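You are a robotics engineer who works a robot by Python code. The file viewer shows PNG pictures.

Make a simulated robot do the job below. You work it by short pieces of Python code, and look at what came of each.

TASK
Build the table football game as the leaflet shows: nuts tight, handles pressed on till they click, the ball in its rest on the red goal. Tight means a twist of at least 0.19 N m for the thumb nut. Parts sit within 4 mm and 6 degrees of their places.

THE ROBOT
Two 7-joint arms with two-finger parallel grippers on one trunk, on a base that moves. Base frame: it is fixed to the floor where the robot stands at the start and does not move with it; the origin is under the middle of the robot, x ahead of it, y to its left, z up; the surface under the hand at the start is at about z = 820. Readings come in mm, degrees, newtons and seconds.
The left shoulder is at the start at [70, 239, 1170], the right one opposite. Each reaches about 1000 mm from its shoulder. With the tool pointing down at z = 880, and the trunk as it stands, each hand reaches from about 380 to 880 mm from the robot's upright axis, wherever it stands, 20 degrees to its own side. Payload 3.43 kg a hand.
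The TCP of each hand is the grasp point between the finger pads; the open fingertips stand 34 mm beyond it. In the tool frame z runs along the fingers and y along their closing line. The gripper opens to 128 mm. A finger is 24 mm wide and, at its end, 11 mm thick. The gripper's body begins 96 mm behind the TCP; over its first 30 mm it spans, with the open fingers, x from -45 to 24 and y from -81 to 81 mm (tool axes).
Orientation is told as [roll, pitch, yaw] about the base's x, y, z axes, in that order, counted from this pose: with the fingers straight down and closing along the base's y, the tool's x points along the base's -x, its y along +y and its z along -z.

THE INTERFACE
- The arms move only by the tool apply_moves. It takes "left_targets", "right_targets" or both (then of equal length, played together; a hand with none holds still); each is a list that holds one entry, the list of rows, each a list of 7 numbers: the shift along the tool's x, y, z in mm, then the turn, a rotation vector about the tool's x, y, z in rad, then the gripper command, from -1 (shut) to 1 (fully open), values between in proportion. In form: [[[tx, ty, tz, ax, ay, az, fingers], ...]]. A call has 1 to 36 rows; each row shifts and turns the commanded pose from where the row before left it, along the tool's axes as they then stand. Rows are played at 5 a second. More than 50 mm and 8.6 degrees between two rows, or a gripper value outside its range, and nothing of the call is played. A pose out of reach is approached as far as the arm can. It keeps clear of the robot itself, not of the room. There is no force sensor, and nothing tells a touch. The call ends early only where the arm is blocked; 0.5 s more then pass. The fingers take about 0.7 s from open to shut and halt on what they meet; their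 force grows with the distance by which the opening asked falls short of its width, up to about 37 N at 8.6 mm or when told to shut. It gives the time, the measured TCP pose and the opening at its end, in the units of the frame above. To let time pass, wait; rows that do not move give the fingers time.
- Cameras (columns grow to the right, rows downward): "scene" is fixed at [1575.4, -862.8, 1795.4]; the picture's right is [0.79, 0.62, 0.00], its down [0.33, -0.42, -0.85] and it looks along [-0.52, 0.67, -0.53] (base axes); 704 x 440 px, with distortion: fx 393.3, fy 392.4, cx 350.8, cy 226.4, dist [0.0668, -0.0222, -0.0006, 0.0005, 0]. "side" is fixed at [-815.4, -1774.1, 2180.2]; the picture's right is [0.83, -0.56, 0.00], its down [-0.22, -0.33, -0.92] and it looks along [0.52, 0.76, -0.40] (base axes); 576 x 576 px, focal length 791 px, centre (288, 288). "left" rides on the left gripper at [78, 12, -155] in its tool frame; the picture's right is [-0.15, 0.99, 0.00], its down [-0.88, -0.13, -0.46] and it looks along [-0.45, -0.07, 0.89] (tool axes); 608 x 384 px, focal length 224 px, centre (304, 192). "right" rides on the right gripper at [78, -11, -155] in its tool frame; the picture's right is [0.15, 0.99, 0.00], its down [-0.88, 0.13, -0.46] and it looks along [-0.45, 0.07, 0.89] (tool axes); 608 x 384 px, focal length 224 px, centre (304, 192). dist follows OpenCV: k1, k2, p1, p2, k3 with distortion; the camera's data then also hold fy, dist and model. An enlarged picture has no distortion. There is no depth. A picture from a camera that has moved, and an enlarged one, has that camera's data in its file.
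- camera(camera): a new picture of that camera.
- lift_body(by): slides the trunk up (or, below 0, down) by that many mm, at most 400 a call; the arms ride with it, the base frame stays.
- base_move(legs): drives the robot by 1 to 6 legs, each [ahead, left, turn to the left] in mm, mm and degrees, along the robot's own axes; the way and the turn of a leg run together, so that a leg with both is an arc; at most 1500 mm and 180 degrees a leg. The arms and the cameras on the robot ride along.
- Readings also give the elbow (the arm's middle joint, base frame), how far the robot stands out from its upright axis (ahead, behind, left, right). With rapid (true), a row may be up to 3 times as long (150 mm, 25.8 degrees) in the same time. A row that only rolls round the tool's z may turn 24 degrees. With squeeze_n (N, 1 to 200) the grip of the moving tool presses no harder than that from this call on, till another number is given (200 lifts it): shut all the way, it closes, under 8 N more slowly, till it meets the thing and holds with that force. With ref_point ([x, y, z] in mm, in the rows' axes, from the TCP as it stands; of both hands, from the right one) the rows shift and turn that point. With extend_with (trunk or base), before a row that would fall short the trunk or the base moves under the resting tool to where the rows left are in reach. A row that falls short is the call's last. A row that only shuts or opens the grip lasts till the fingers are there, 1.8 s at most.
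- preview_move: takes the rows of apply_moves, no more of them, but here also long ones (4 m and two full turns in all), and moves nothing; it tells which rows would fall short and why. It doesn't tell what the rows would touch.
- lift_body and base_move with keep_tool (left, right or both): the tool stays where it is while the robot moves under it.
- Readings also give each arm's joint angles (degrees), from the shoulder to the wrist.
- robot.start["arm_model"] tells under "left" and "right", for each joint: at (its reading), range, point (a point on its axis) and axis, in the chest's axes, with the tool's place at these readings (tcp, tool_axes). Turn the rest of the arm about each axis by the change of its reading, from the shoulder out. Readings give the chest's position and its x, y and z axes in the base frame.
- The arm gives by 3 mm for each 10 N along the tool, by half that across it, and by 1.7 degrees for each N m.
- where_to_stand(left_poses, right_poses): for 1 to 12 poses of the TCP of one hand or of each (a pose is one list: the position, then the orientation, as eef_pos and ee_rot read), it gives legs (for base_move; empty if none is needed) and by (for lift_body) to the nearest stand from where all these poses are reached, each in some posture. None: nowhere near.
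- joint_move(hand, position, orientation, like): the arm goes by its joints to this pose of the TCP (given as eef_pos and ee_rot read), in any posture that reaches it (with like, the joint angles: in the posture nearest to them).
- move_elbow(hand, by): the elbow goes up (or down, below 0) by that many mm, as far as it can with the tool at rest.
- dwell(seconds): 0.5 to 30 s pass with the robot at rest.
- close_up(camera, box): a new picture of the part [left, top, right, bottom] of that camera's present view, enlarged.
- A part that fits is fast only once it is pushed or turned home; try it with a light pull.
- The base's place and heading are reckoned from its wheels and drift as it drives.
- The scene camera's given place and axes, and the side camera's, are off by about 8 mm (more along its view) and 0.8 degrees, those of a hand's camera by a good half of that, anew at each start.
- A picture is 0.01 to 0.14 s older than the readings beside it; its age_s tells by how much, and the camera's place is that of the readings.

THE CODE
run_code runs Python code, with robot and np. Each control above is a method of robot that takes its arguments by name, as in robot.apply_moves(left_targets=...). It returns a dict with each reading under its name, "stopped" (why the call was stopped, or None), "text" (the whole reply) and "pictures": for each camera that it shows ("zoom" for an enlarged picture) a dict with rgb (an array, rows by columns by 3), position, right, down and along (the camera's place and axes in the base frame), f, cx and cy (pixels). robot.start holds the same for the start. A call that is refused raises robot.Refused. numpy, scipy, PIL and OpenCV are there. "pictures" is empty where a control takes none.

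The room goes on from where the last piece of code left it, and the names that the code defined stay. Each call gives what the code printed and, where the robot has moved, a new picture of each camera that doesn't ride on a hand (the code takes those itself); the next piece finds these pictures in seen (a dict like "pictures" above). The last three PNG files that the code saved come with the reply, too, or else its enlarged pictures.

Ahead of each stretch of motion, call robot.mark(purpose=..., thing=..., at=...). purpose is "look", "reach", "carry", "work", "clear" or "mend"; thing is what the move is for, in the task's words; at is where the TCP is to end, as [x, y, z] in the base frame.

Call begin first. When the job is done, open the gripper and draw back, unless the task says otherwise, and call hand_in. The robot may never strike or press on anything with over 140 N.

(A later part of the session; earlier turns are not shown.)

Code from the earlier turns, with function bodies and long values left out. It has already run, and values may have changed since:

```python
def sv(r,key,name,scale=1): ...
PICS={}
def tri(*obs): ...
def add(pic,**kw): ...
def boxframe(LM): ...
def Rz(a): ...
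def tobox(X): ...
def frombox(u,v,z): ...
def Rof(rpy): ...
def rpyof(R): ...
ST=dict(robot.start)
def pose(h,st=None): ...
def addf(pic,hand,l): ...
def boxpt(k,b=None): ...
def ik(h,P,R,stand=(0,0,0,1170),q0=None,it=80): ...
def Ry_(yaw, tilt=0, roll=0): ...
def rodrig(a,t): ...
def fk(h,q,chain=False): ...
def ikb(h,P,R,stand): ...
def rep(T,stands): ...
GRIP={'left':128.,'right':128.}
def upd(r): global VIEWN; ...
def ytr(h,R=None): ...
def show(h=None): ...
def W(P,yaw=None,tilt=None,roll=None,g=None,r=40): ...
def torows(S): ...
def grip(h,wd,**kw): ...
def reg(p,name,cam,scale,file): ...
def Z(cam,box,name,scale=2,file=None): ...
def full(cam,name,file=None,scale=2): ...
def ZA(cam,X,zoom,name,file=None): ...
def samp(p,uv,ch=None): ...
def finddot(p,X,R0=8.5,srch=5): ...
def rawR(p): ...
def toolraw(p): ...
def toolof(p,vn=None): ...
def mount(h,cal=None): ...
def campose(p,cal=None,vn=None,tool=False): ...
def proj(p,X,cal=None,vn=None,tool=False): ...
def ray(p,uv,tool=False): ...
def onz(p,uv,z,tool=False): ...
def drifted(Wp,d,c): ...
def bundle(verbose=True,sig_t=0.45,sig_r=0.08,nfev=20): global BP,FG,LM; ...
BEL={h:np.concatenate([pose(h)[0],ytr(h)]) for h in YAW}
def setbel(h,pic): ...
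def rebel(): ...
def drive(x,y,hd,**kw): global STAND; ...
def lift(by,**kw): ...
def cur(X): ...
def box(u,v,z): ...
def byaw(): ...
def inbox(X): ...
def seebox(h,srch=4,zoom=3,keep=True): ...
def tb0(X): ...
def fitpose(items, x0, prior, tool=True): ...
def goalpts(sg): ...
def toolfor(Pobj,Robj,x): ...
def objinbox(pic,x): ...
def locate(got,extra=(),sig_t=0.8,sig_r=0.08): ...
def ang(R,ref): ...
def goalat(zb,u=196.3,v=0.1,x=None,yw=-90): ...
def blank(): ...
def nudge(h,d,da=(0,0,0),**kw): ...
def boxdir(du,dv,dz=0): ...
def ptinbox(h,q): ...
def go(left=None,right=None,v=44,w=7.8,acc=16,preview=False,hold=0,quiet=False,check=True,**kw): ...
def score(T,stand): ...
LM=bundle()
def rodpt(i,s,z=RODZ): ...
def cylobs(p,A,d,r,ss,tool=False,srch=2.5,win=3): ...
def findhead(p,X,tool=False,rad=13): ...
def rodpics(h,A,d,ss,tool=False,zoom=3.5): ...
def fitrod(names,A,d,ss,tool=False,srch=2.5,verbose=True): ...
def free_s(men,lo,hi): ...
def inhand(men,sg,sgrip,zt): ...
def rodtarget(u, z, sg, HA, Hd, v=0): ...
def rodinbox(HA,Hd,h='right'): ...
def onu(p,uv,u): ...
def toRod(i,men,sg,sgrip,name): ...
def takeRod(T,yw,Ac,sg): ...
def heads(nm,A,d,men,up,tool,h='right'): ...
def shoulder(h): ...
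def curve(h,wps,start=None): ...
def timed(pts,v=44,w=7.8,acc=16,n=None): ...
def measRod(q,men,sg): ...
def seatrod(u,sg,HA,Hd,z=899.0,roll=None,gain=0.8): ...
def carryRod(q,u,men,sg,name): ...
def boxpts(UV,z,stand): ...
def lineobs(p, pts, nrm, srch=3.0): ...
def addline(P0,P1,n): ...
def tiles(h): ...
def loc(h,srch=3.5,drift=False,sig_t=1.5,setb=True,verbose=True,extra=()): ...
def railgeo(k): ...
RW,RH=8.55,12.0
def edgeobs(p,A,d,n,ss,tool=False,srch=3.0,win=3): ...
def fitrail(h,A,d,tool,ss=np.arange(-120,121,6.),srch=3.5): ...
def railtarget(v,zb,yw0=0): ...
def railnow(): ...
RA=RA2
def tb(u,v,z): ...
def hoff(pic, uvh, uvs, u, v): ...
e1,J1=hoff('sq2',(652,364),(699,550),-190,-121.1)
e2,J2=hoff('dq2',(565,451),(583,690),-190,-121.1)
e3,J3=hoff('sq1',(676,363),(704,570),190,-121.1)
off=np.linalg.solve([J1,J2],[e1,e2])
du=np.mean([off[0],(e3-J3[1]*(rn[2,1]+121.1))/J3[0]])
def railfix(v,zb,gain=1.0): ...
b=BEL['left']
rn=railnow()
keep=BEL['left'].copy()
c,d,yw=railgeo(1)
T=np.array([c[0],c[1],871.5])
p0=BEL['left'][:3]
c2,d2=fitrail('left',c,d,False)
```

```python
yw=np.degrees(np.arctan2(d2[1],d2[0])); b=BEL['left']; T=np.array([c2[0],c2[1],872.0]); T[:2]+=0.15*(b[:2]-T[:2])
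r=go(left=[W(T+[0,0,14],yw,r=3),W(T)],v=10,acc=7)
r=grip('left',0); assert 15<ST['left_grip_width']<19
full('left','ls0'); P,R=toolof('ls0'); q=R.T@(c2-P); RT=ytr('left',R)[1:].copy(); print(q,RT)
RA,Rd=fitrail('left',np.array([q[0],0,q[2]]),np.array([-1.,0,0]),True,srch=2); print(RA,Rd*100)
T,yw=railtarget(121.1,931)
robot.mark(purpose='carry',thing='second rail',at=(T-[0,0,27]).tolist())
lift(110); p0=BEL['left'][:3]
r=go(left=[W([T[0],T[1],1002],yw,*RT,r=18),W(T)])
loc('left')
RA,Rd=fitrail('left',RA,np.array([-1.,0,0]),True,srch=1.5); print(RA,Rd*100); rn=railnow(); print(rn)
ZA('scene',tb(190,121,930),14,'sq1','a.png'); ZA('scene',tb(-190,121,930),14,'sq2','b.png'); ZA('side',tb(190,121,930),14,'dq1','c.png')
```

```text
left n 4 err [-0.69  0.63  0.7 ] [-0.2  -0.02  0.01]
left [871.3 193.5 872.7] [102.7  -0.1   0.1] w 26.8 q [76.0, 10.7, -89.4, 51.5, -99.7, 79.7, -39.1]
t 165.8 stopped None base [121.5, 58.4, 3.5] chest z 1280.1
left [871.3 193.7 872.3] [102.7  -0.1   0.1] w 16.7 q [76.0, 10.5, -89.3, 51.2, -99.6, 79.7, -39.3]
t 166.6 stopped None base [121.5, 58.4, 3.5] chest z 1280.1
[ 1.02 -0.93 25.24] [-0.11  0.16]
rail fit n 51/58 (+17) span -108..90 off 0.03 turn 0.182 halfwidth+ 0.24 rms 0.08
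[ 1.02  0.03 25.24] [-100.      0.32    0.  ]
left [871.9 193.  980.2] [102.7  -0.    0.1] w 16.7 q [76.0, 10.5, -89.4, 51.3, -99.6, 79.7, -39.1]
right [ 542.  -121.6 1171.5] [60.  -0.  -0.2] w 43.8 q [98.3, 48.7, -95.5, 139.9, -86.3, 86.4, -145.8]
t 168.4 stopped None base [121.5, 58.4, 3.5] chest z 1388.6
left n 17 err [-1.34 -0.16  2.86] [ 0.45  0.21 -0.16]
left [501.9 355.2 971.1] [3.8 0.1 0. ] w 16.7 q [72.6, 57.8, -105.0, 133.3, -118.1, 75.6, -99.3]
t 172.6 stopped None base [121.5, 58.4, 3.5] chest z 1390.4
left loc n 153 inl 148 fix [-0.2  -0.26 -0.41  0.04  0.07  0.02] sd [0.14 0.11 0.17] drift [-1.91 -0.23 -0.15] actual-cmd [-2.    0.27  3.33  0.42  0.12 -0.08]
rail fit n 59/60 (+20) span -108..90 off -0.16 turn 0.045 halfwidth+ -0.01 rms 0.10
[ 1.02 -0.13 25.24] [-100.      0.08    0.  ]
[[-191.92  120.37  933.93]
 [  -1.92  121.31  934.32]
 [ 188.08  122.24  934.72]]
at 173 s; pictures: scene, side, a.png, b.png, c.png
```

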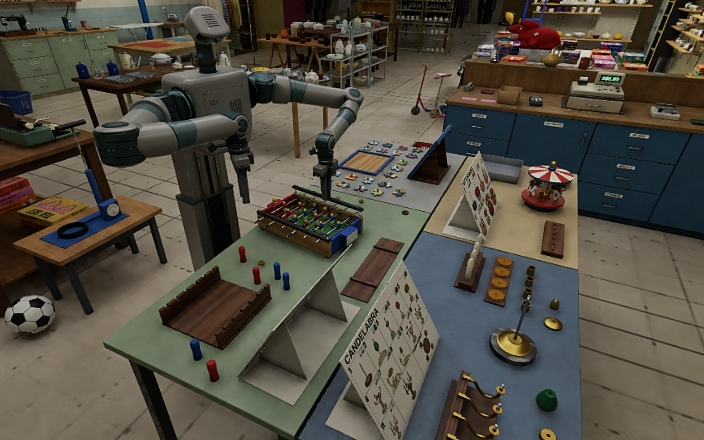

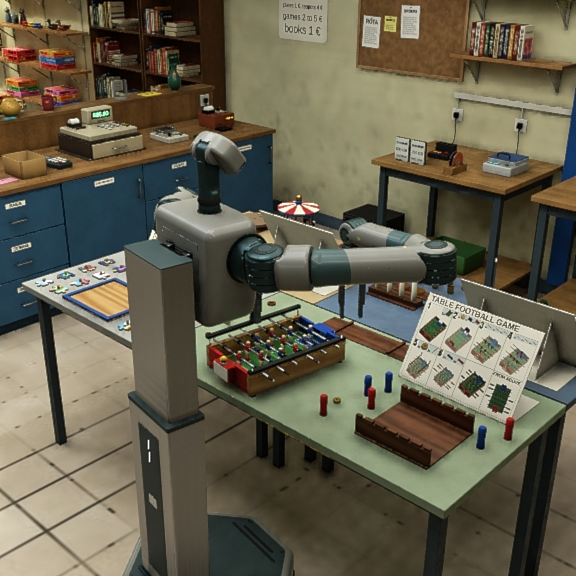

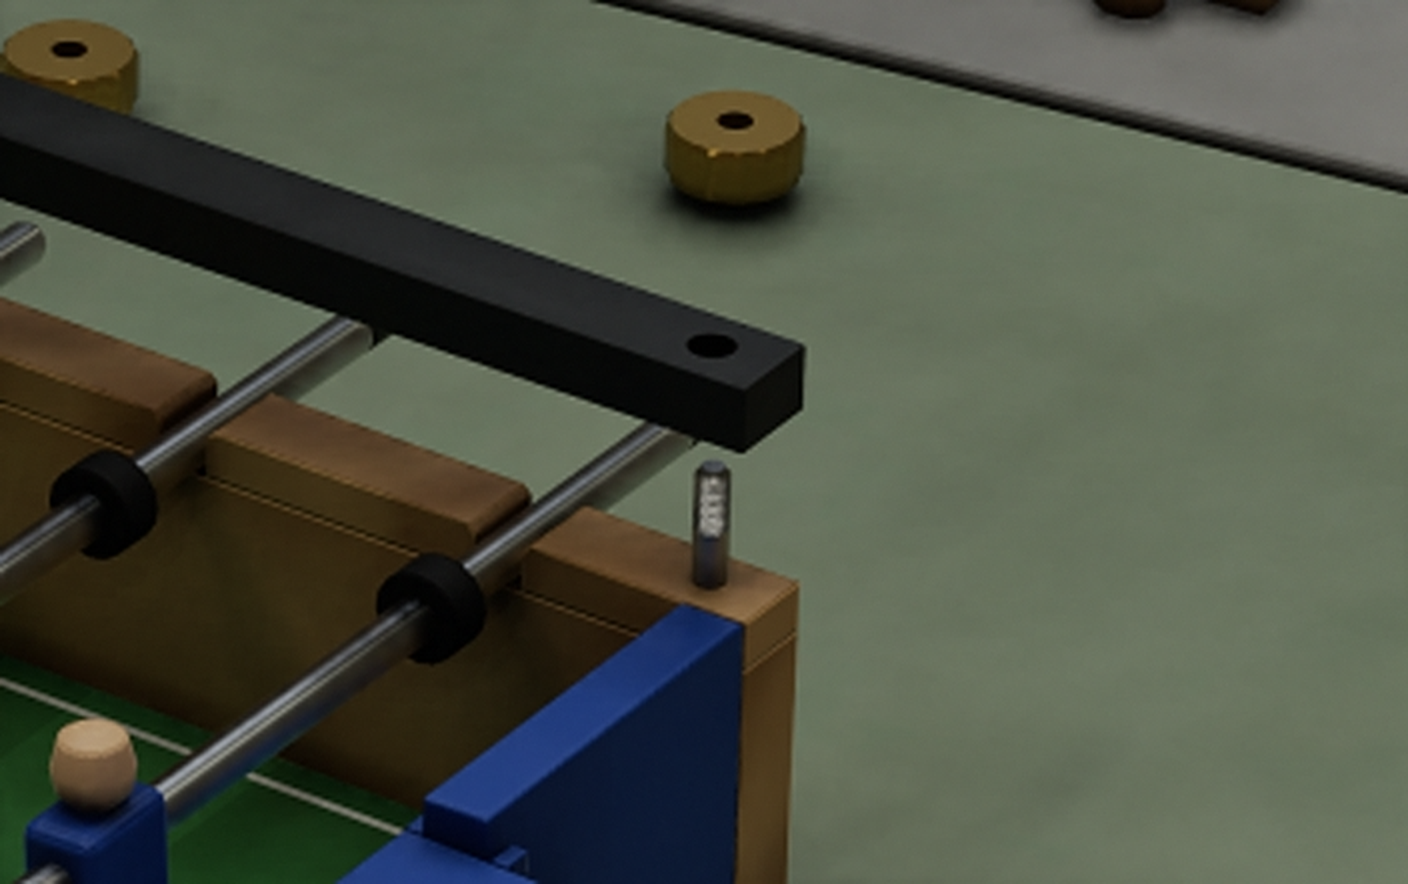

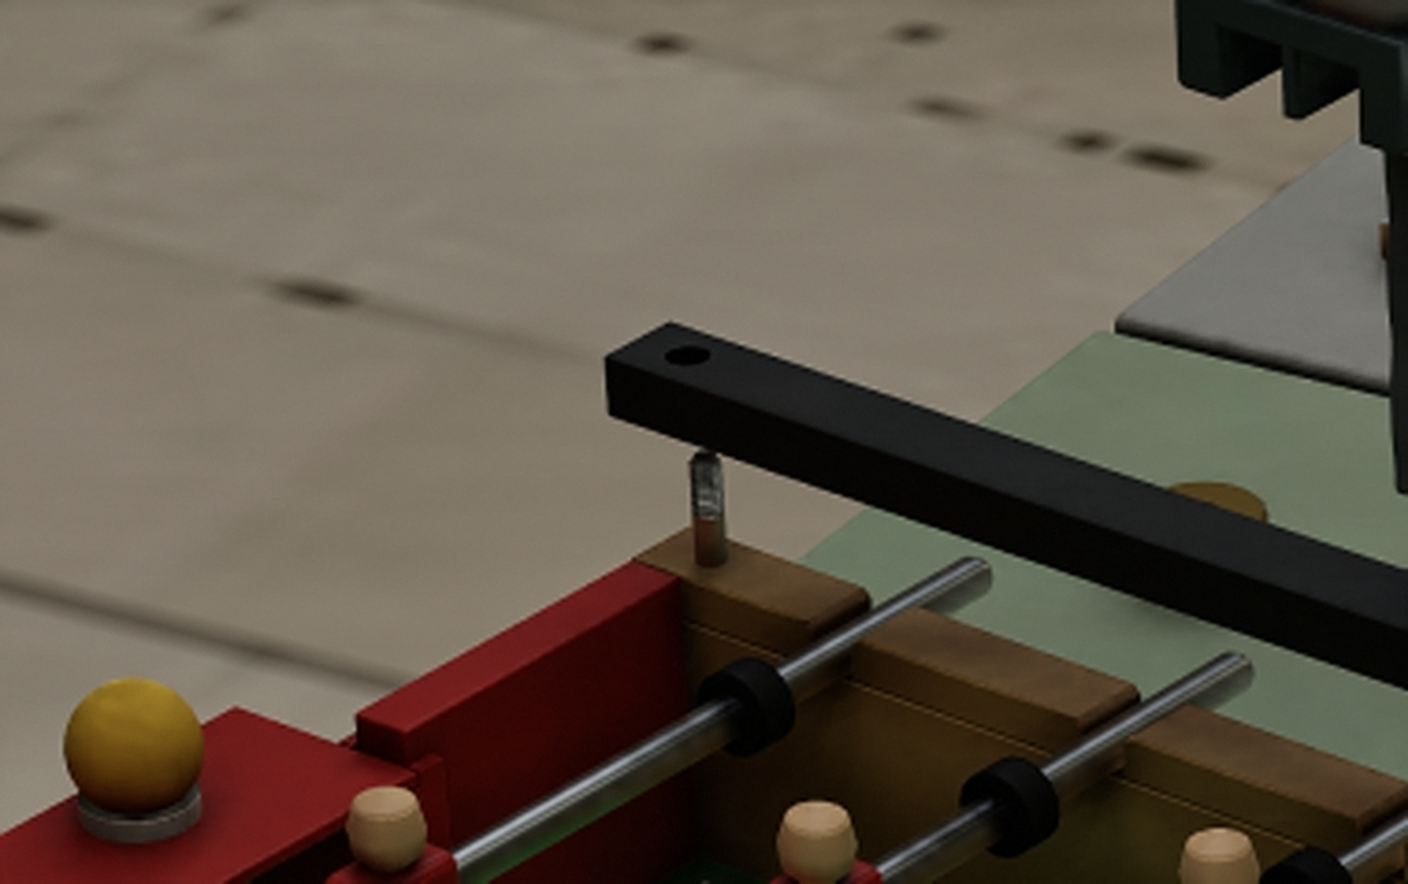

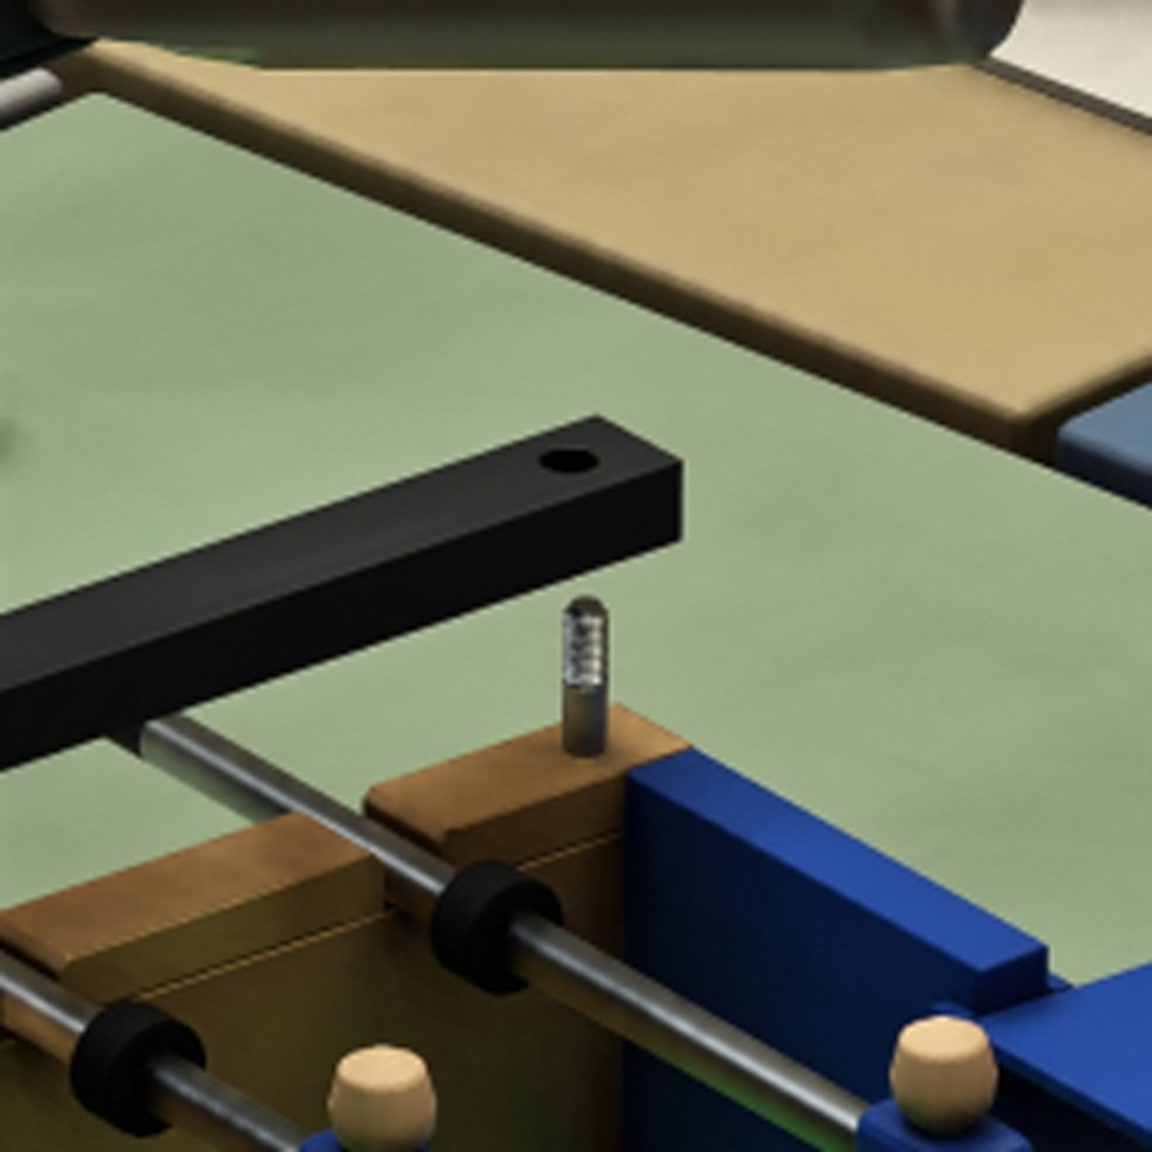

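```python
e1,J1=hoff('sq1',(712,346),(711,560),190,121.1); e2,J2=hoff('dq1',(569,460),(585,720),190,121.1); e3,J3=hoff('sq2',(687,355),(709,540),-190,121.1)
off=np.linalg.solve([J1,J2],[e1,e2]); du2=(e3-J3[1]*(rn[0,1]-121.1))/J3[0]; print('blue end off',off,'red du',du2)
RA[0]+=rn[1,0]-np.mean([off[0],du2]); print(RA)
rn=railfix(121.1,927.8,0.85)
ZA('scene',tb(190,121,930),14,'sq1','a.png')
```

```text
blue end off [-2.13  1.37] red du -1.8632357130917645
[ 1.09 -0.13 25.24]
left loc n 146 inl 144 fix [-0.67  0.41  0.15  0.06  0.05  0.  ] sd [0.13 0.1  0.17] drift [-1.91 -0.23 -0.15] actual-cmd [ 0.65 -0.94 -0.19 -0.22 -0.08  0.  ]
[[-189.76  120.89  927.87]
 [   0.24  120.17  928.  ]
 [ 190.24  119.44  928.13]]
at 174 s; pictures: scene, side, a.png
```

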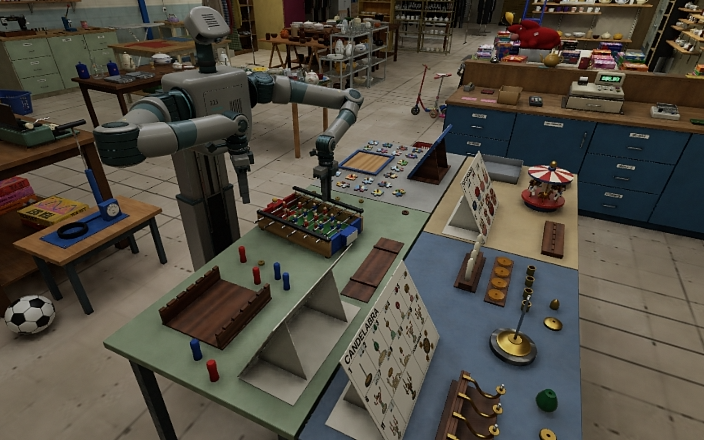

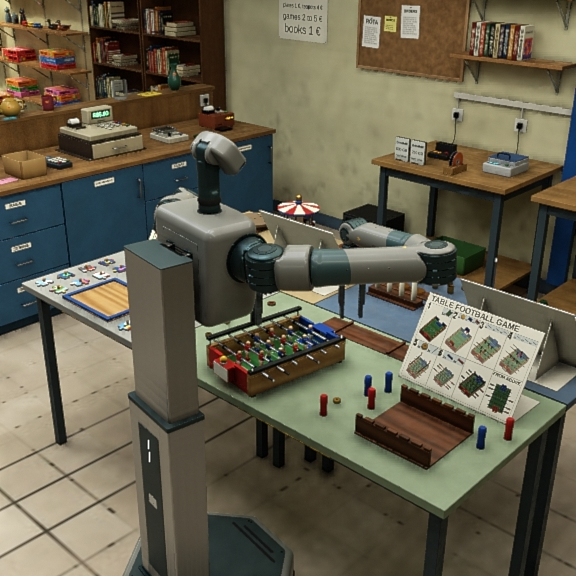

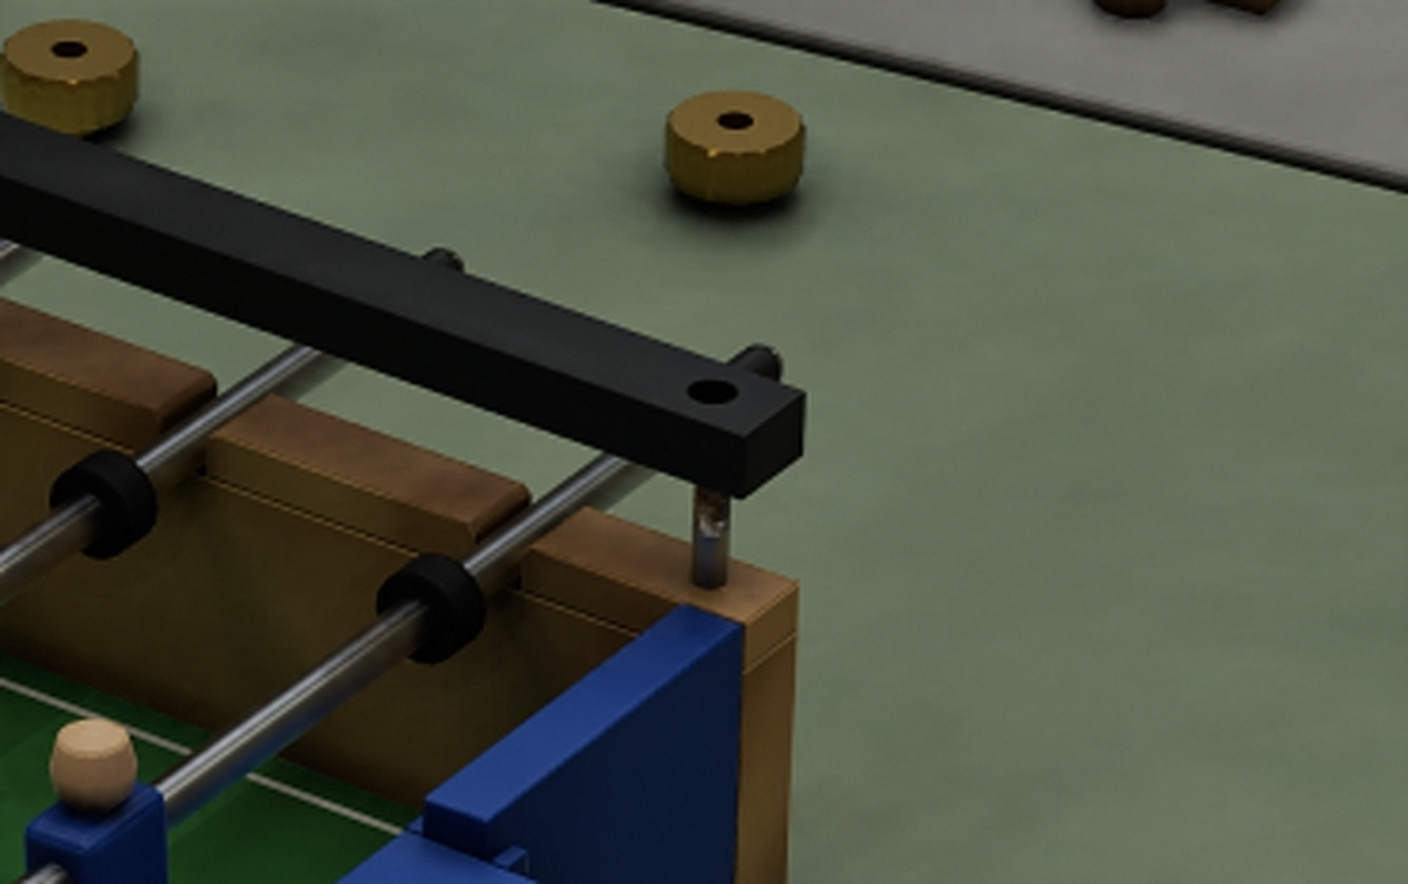

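```python
nudge('left',boxdir(-0.1,0.95,-0.6),da=(0.15,0,0)); loc('left'); rn=railnow(); print(rn)
err=np.hypot(rn[[0,2],0]-[-190,190],rn[[0,2],1]-121.1); print(err)
if err.max()<1.3:
    robot.mark(purpose='work',thing='second rail',at=[503,355,941])
    d=boxdir(-0.6*rn[1,0],0.6*(121.1-rn[1,1]),0)
    nudge('left',d+[0,0,-6],v=2.5,acc=3); keep=BEL['left'].copy(); loc('left'); rn=railnow(); print(rn); BEL['left']=keep
ZA('scene',tb(190,121,930),14,'sq1','a.png'); ZA('scene',tb(-190,121,930),14,'sq2','b.png')
print(proj('sq1',tb(rn[2,0],rn[2,1],rn[2,2]+RH)),proj('sq2',tb(rn[0,0],rn[0,1],rn[0,2]+RH)))
```

```text
left loc n 150 inl 145 fix [ 0.07  0.4  -0.13  0.02 -0.01  0.03] sd [0.13 0.1  0.16] drift [-1.91 -0.23 -0.15] actual-cmd [-0.5   0.07 -0.52 -0.16  0.   -0.01]
[[-190.35  121.96  926.76]
 [  -0.35  121.21  926.89]
 [ 189.65  120.46  927.02]]
[0.93 0.73]
left loc n 140 inl 137 fix [-0.47 -0.05 -0.56 -0.01  0.02  0.  ] sd [0.13 0.1  0.16] drift [-1.91 -0.23 -0.15] actual-cmd [-0.18 -0.   -0.29  0.01  0.    0.  ]
[[-190.32  121.89  920.46]
 [  -0.32  121.16  920.6 ]
 [ 189.68  120.42  920.73]]
[707.82 429.75] [702.76 421.24]
at 175 s; pictures: scene, side, a.png, b.png
```

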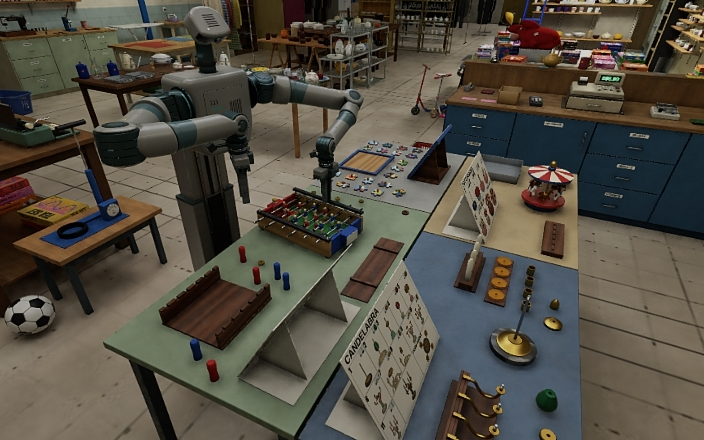

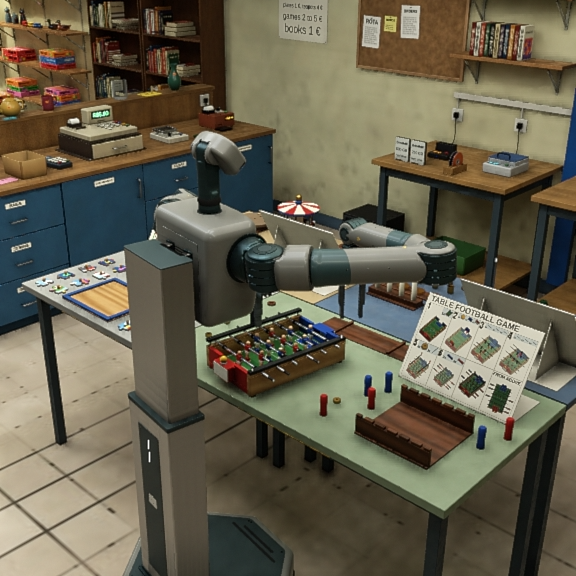

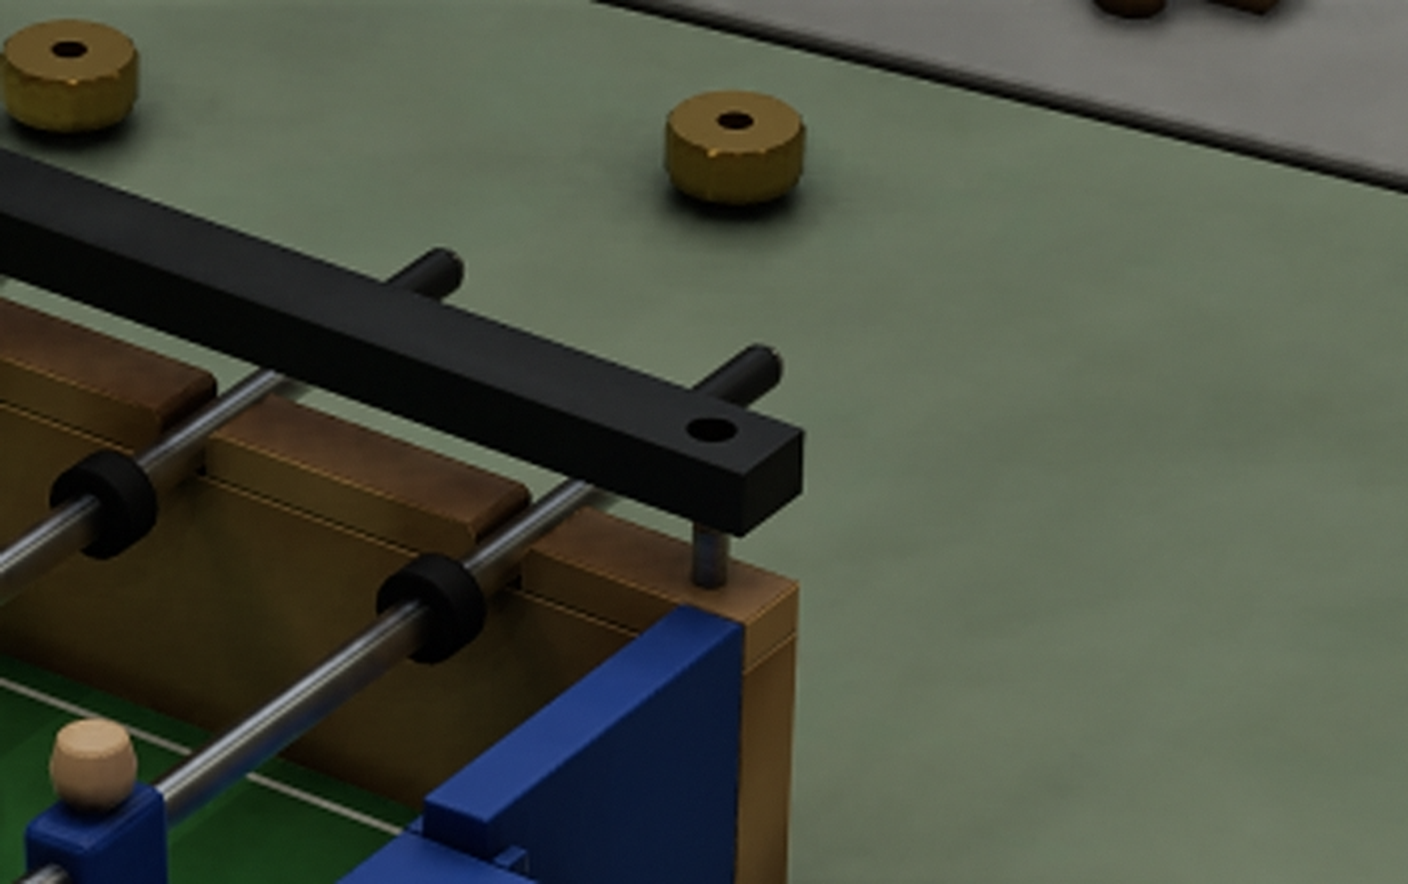

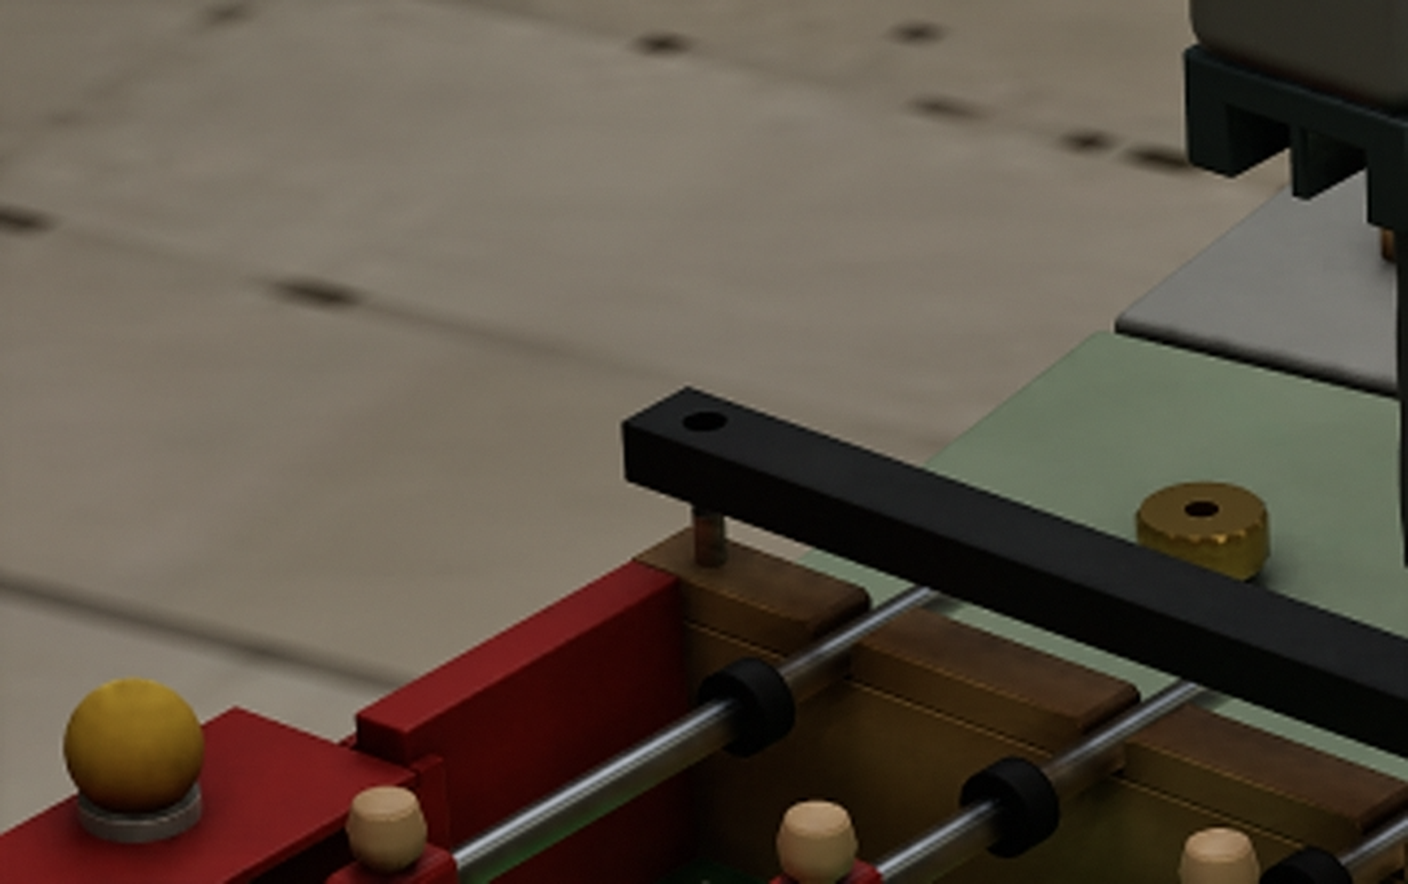

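```python
nudge('left',[0,0,903.2-rn[1,2]],v=8,acc=5); keep=BEL['left'].copy(); loc('left'); print(railnow()); BEL['left']=keep
robot.mark(purpose='clear',thing='second rail',at=[503,355,990])
grip('left',28)
N=cur(LM['nut3']); NZ=835.4; T=np.array([N[0],N[1],859.0]); p0=BEL['left'][:3]
robot.mark(purpose='reach',thing='thumb nut',at=T.tolist())
r=go(left=[W(p0+[0,0,55],r=30),W([T[0],T[1],975],150,0,0,g=42,r=60),W(T+[0,0,24])])
ZA('left',[N[0],N[1],NZ],5,'lt1','a.png')
ZA('scene',LM['nut2'],16,'st1','b.png'); ZA('side',LM['nut0'],16,'dt1','c.png')
```

```text
left loc n 143 inl 141 fix [ 0.05 -0.08 -0.5   0.03 -0.06  0.  ] sd [0.08 0.1  0.13] drift [-1.91 -0.23 -0.15] actual-cmd [ 0.14 -0.31  1.79  0.08 -0.03  0.01]
[[-190.04  121.33  905.25]
 [  -0.04  120.83  905.28]
 [ 189.96  120.33  905.31]]
left [504.9 354.2 940. ] [ 3.3 -0.2  0.1] w 27.9 q [69.5, 56.6, -105.9, 129.9, -121.1, 73.2, -100.4]
t 177.1 stopped None base [121.5, 58.4, 3.5] chest z 1391.0
left n 25 err [-0.61  1.01  0.3 ] [ 0.1 -0.3  0. ]
left [526.6 601.7 883.3] [150.1  -0.3   0. ] w 41.2 q [60.6, 75.2, -98.8, 103.2, -108.4, 55.7, 1.0]
t 182.5 stopped None base [121.5, 58.4, 3.5] chest z 1387.9
at 182 s; pictures: scene, side, a.png, b.png, c.png
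```

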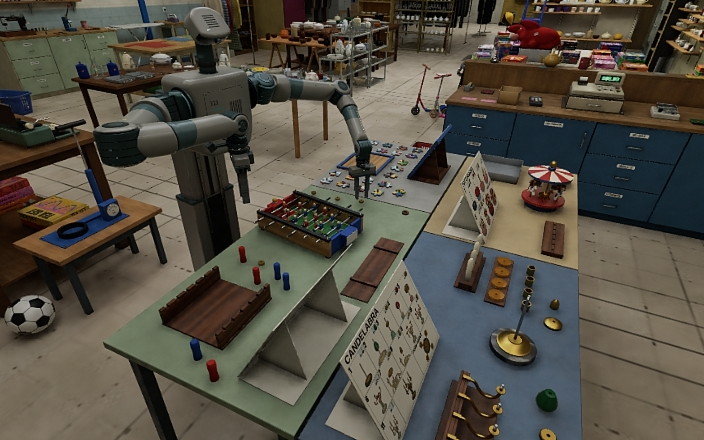

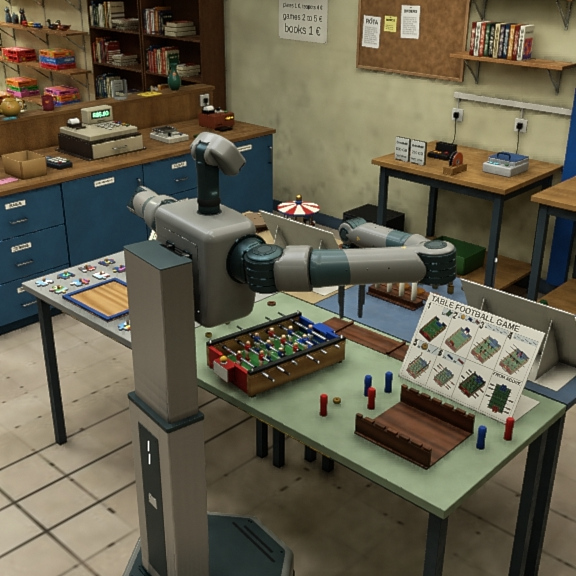

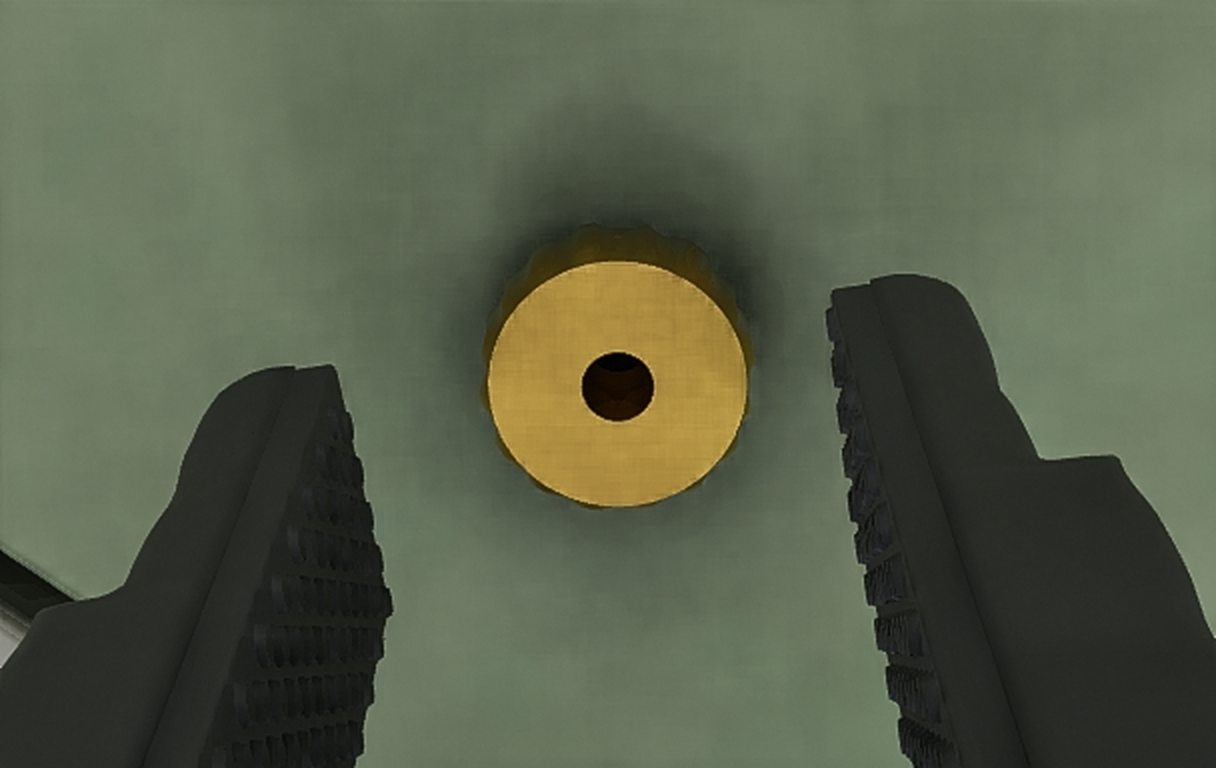

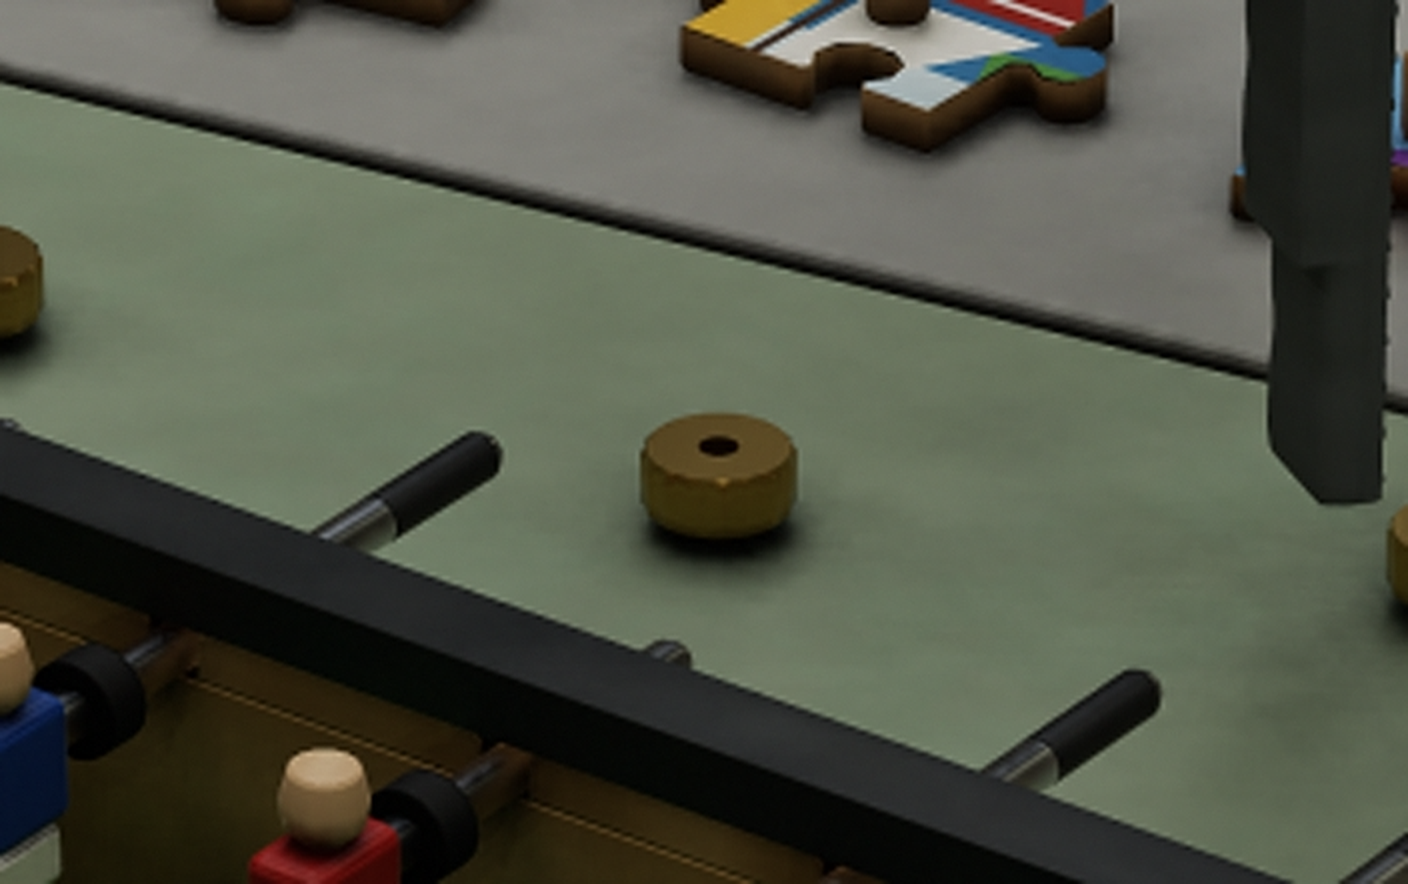

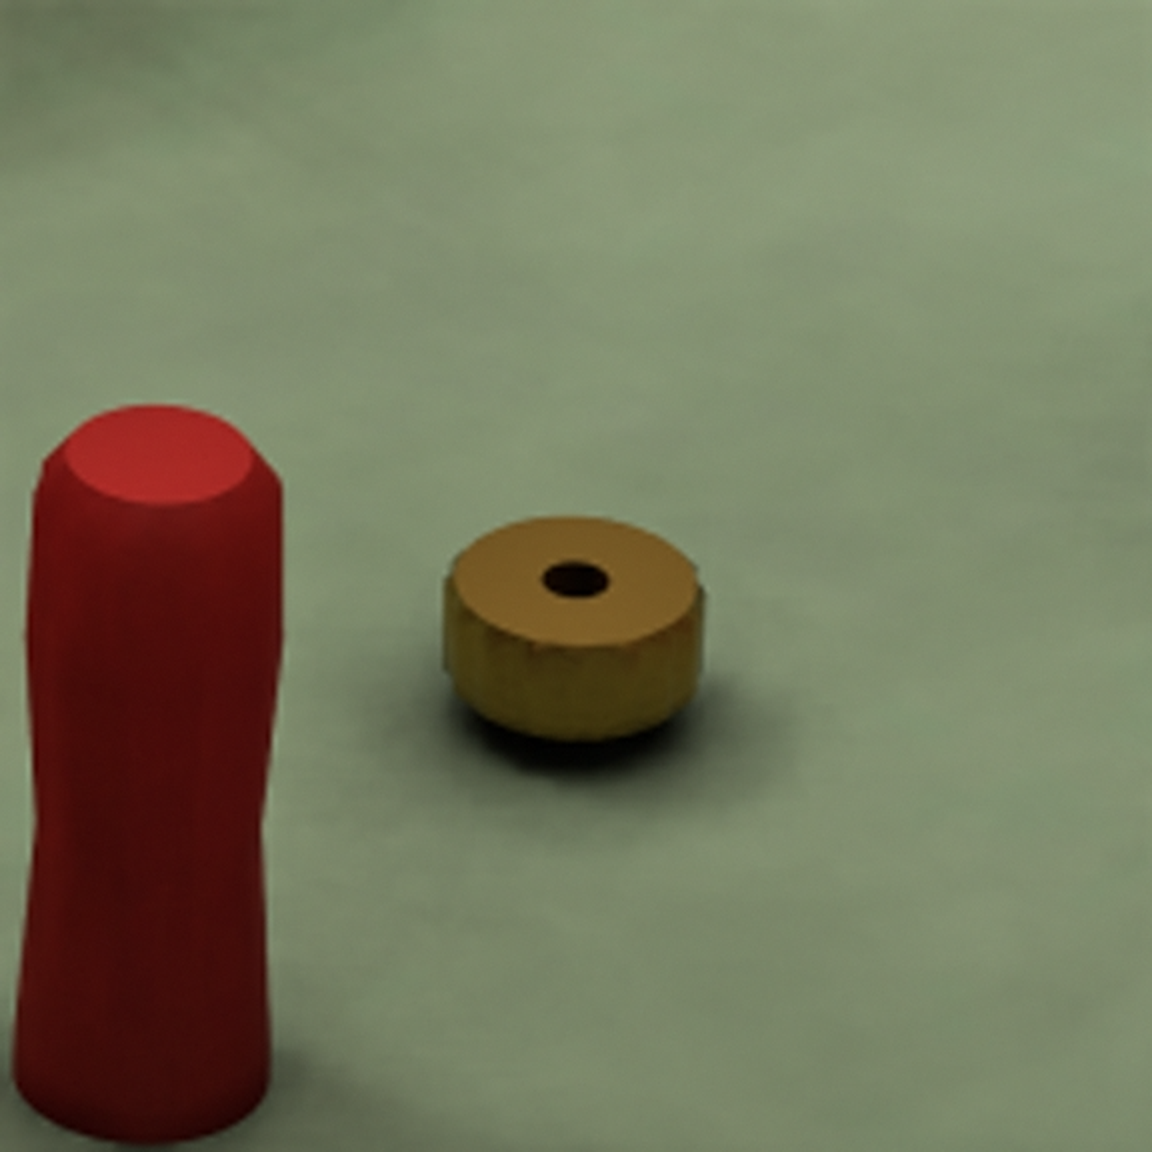

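```python
import inspect
show()
full('left','lt2','a.png')
```

```text
left [526.6 601.7 883.3] [150.1  -0.3   0. ] w 41.2 q [60.6, 75.2, -98.8, 103.2, -108.4, 55.7, 1.0]
right [ 541.9 -119.3 1173. ] [60.  -0.1 -0.2] w 43.8 q [98.2, 48.8, -95.6, 139.6, -86.3, 86.4, -146.2]
t 182.5 stopped None base [121.5, 58.4, 3.5] chest z 1387.9
at 182 s; pictures: a.png
```

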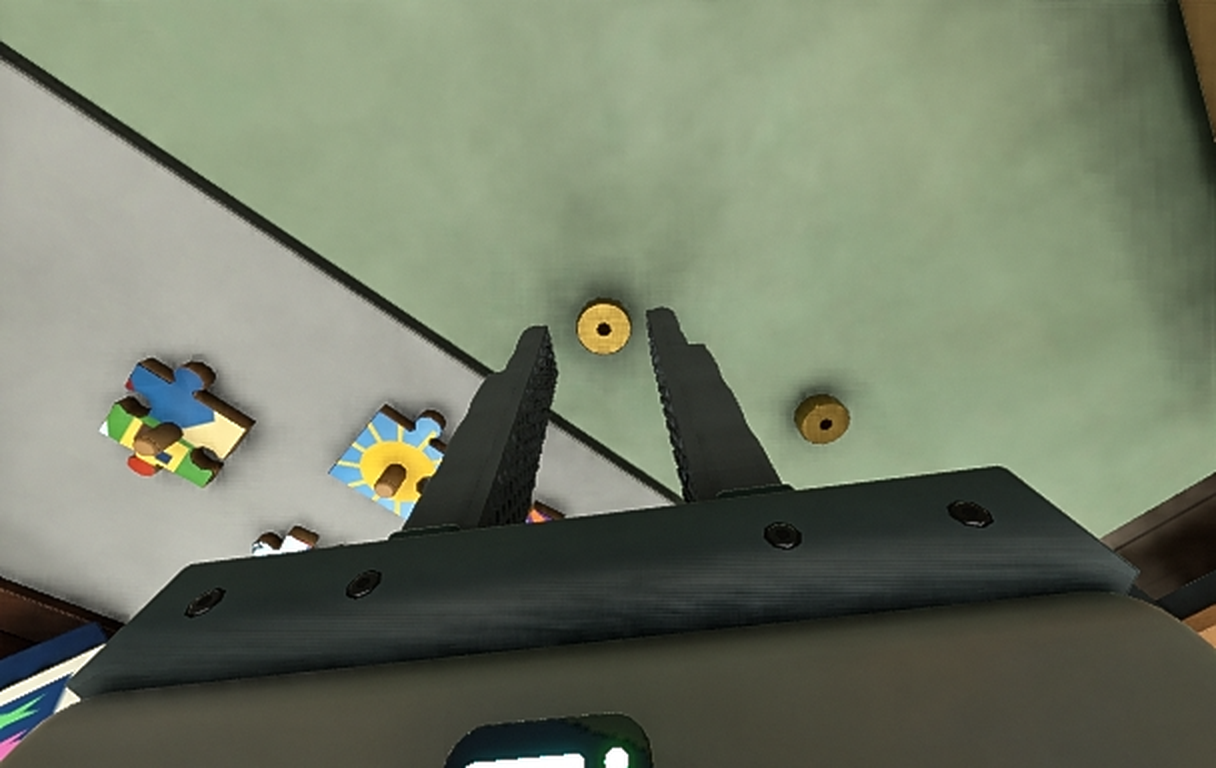

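```python
print(BEL,GRIP)
X=onz('lt1',(618,386),835.4); P,R=toolof('lt1'); print(X,P,(X-P)@R)
full('scene','s10','a.png'); full('side','d10','b.png')
print(list(PICS.keys())[:60])
```

```text
{'left': array([527.21, 600.69, 883.  , 150.  ,   0.  ,   0.  ]), 'right': array([ 542. , -121.6, 1171.5,   60. ,   -0. ,   -0.2])} {'left': np.float64(42.0), 'right': np.float64(44.0)}
[526.36 599.89 835.4 ] [525.99 601.81 883.19] [ 1.05  1.45 47.79]
['r1', 'r2', 's1', 's2', 's3', 's4', 'l1', 'l2', 'r3', 'r4', 'd1', 'd2', 's5', 's6', 'l3', 'l4', 'r5', 's7', 's8', 'd3', 's9', 'rf', 'lf', 'd4', 'r6', 's10', 'ra', '_f', 'ra1', 'ra2', 'ra3', 'd5', 'rb1', 'rc', 'lc', 'right_v5', 'right_v5_0', 'right_v5_1', 'right_v5_2', 'right_v5_3', 'right_v5_4', 'left_v5', 'left_v5_0', 'left_v5_1', 'rc1', 'lc1', 'lc2', 'rc2', 'lc3', 'right_v6', 'right_v6_0', 'right_v6_1', 'right_v6_2', 'right_v6_3', 'rd1', 'ld1', 'sd1', 'right_v7', 'right_v7_0', 'right_v7_1']
at 182 s; pictures: a.png, b.png
```

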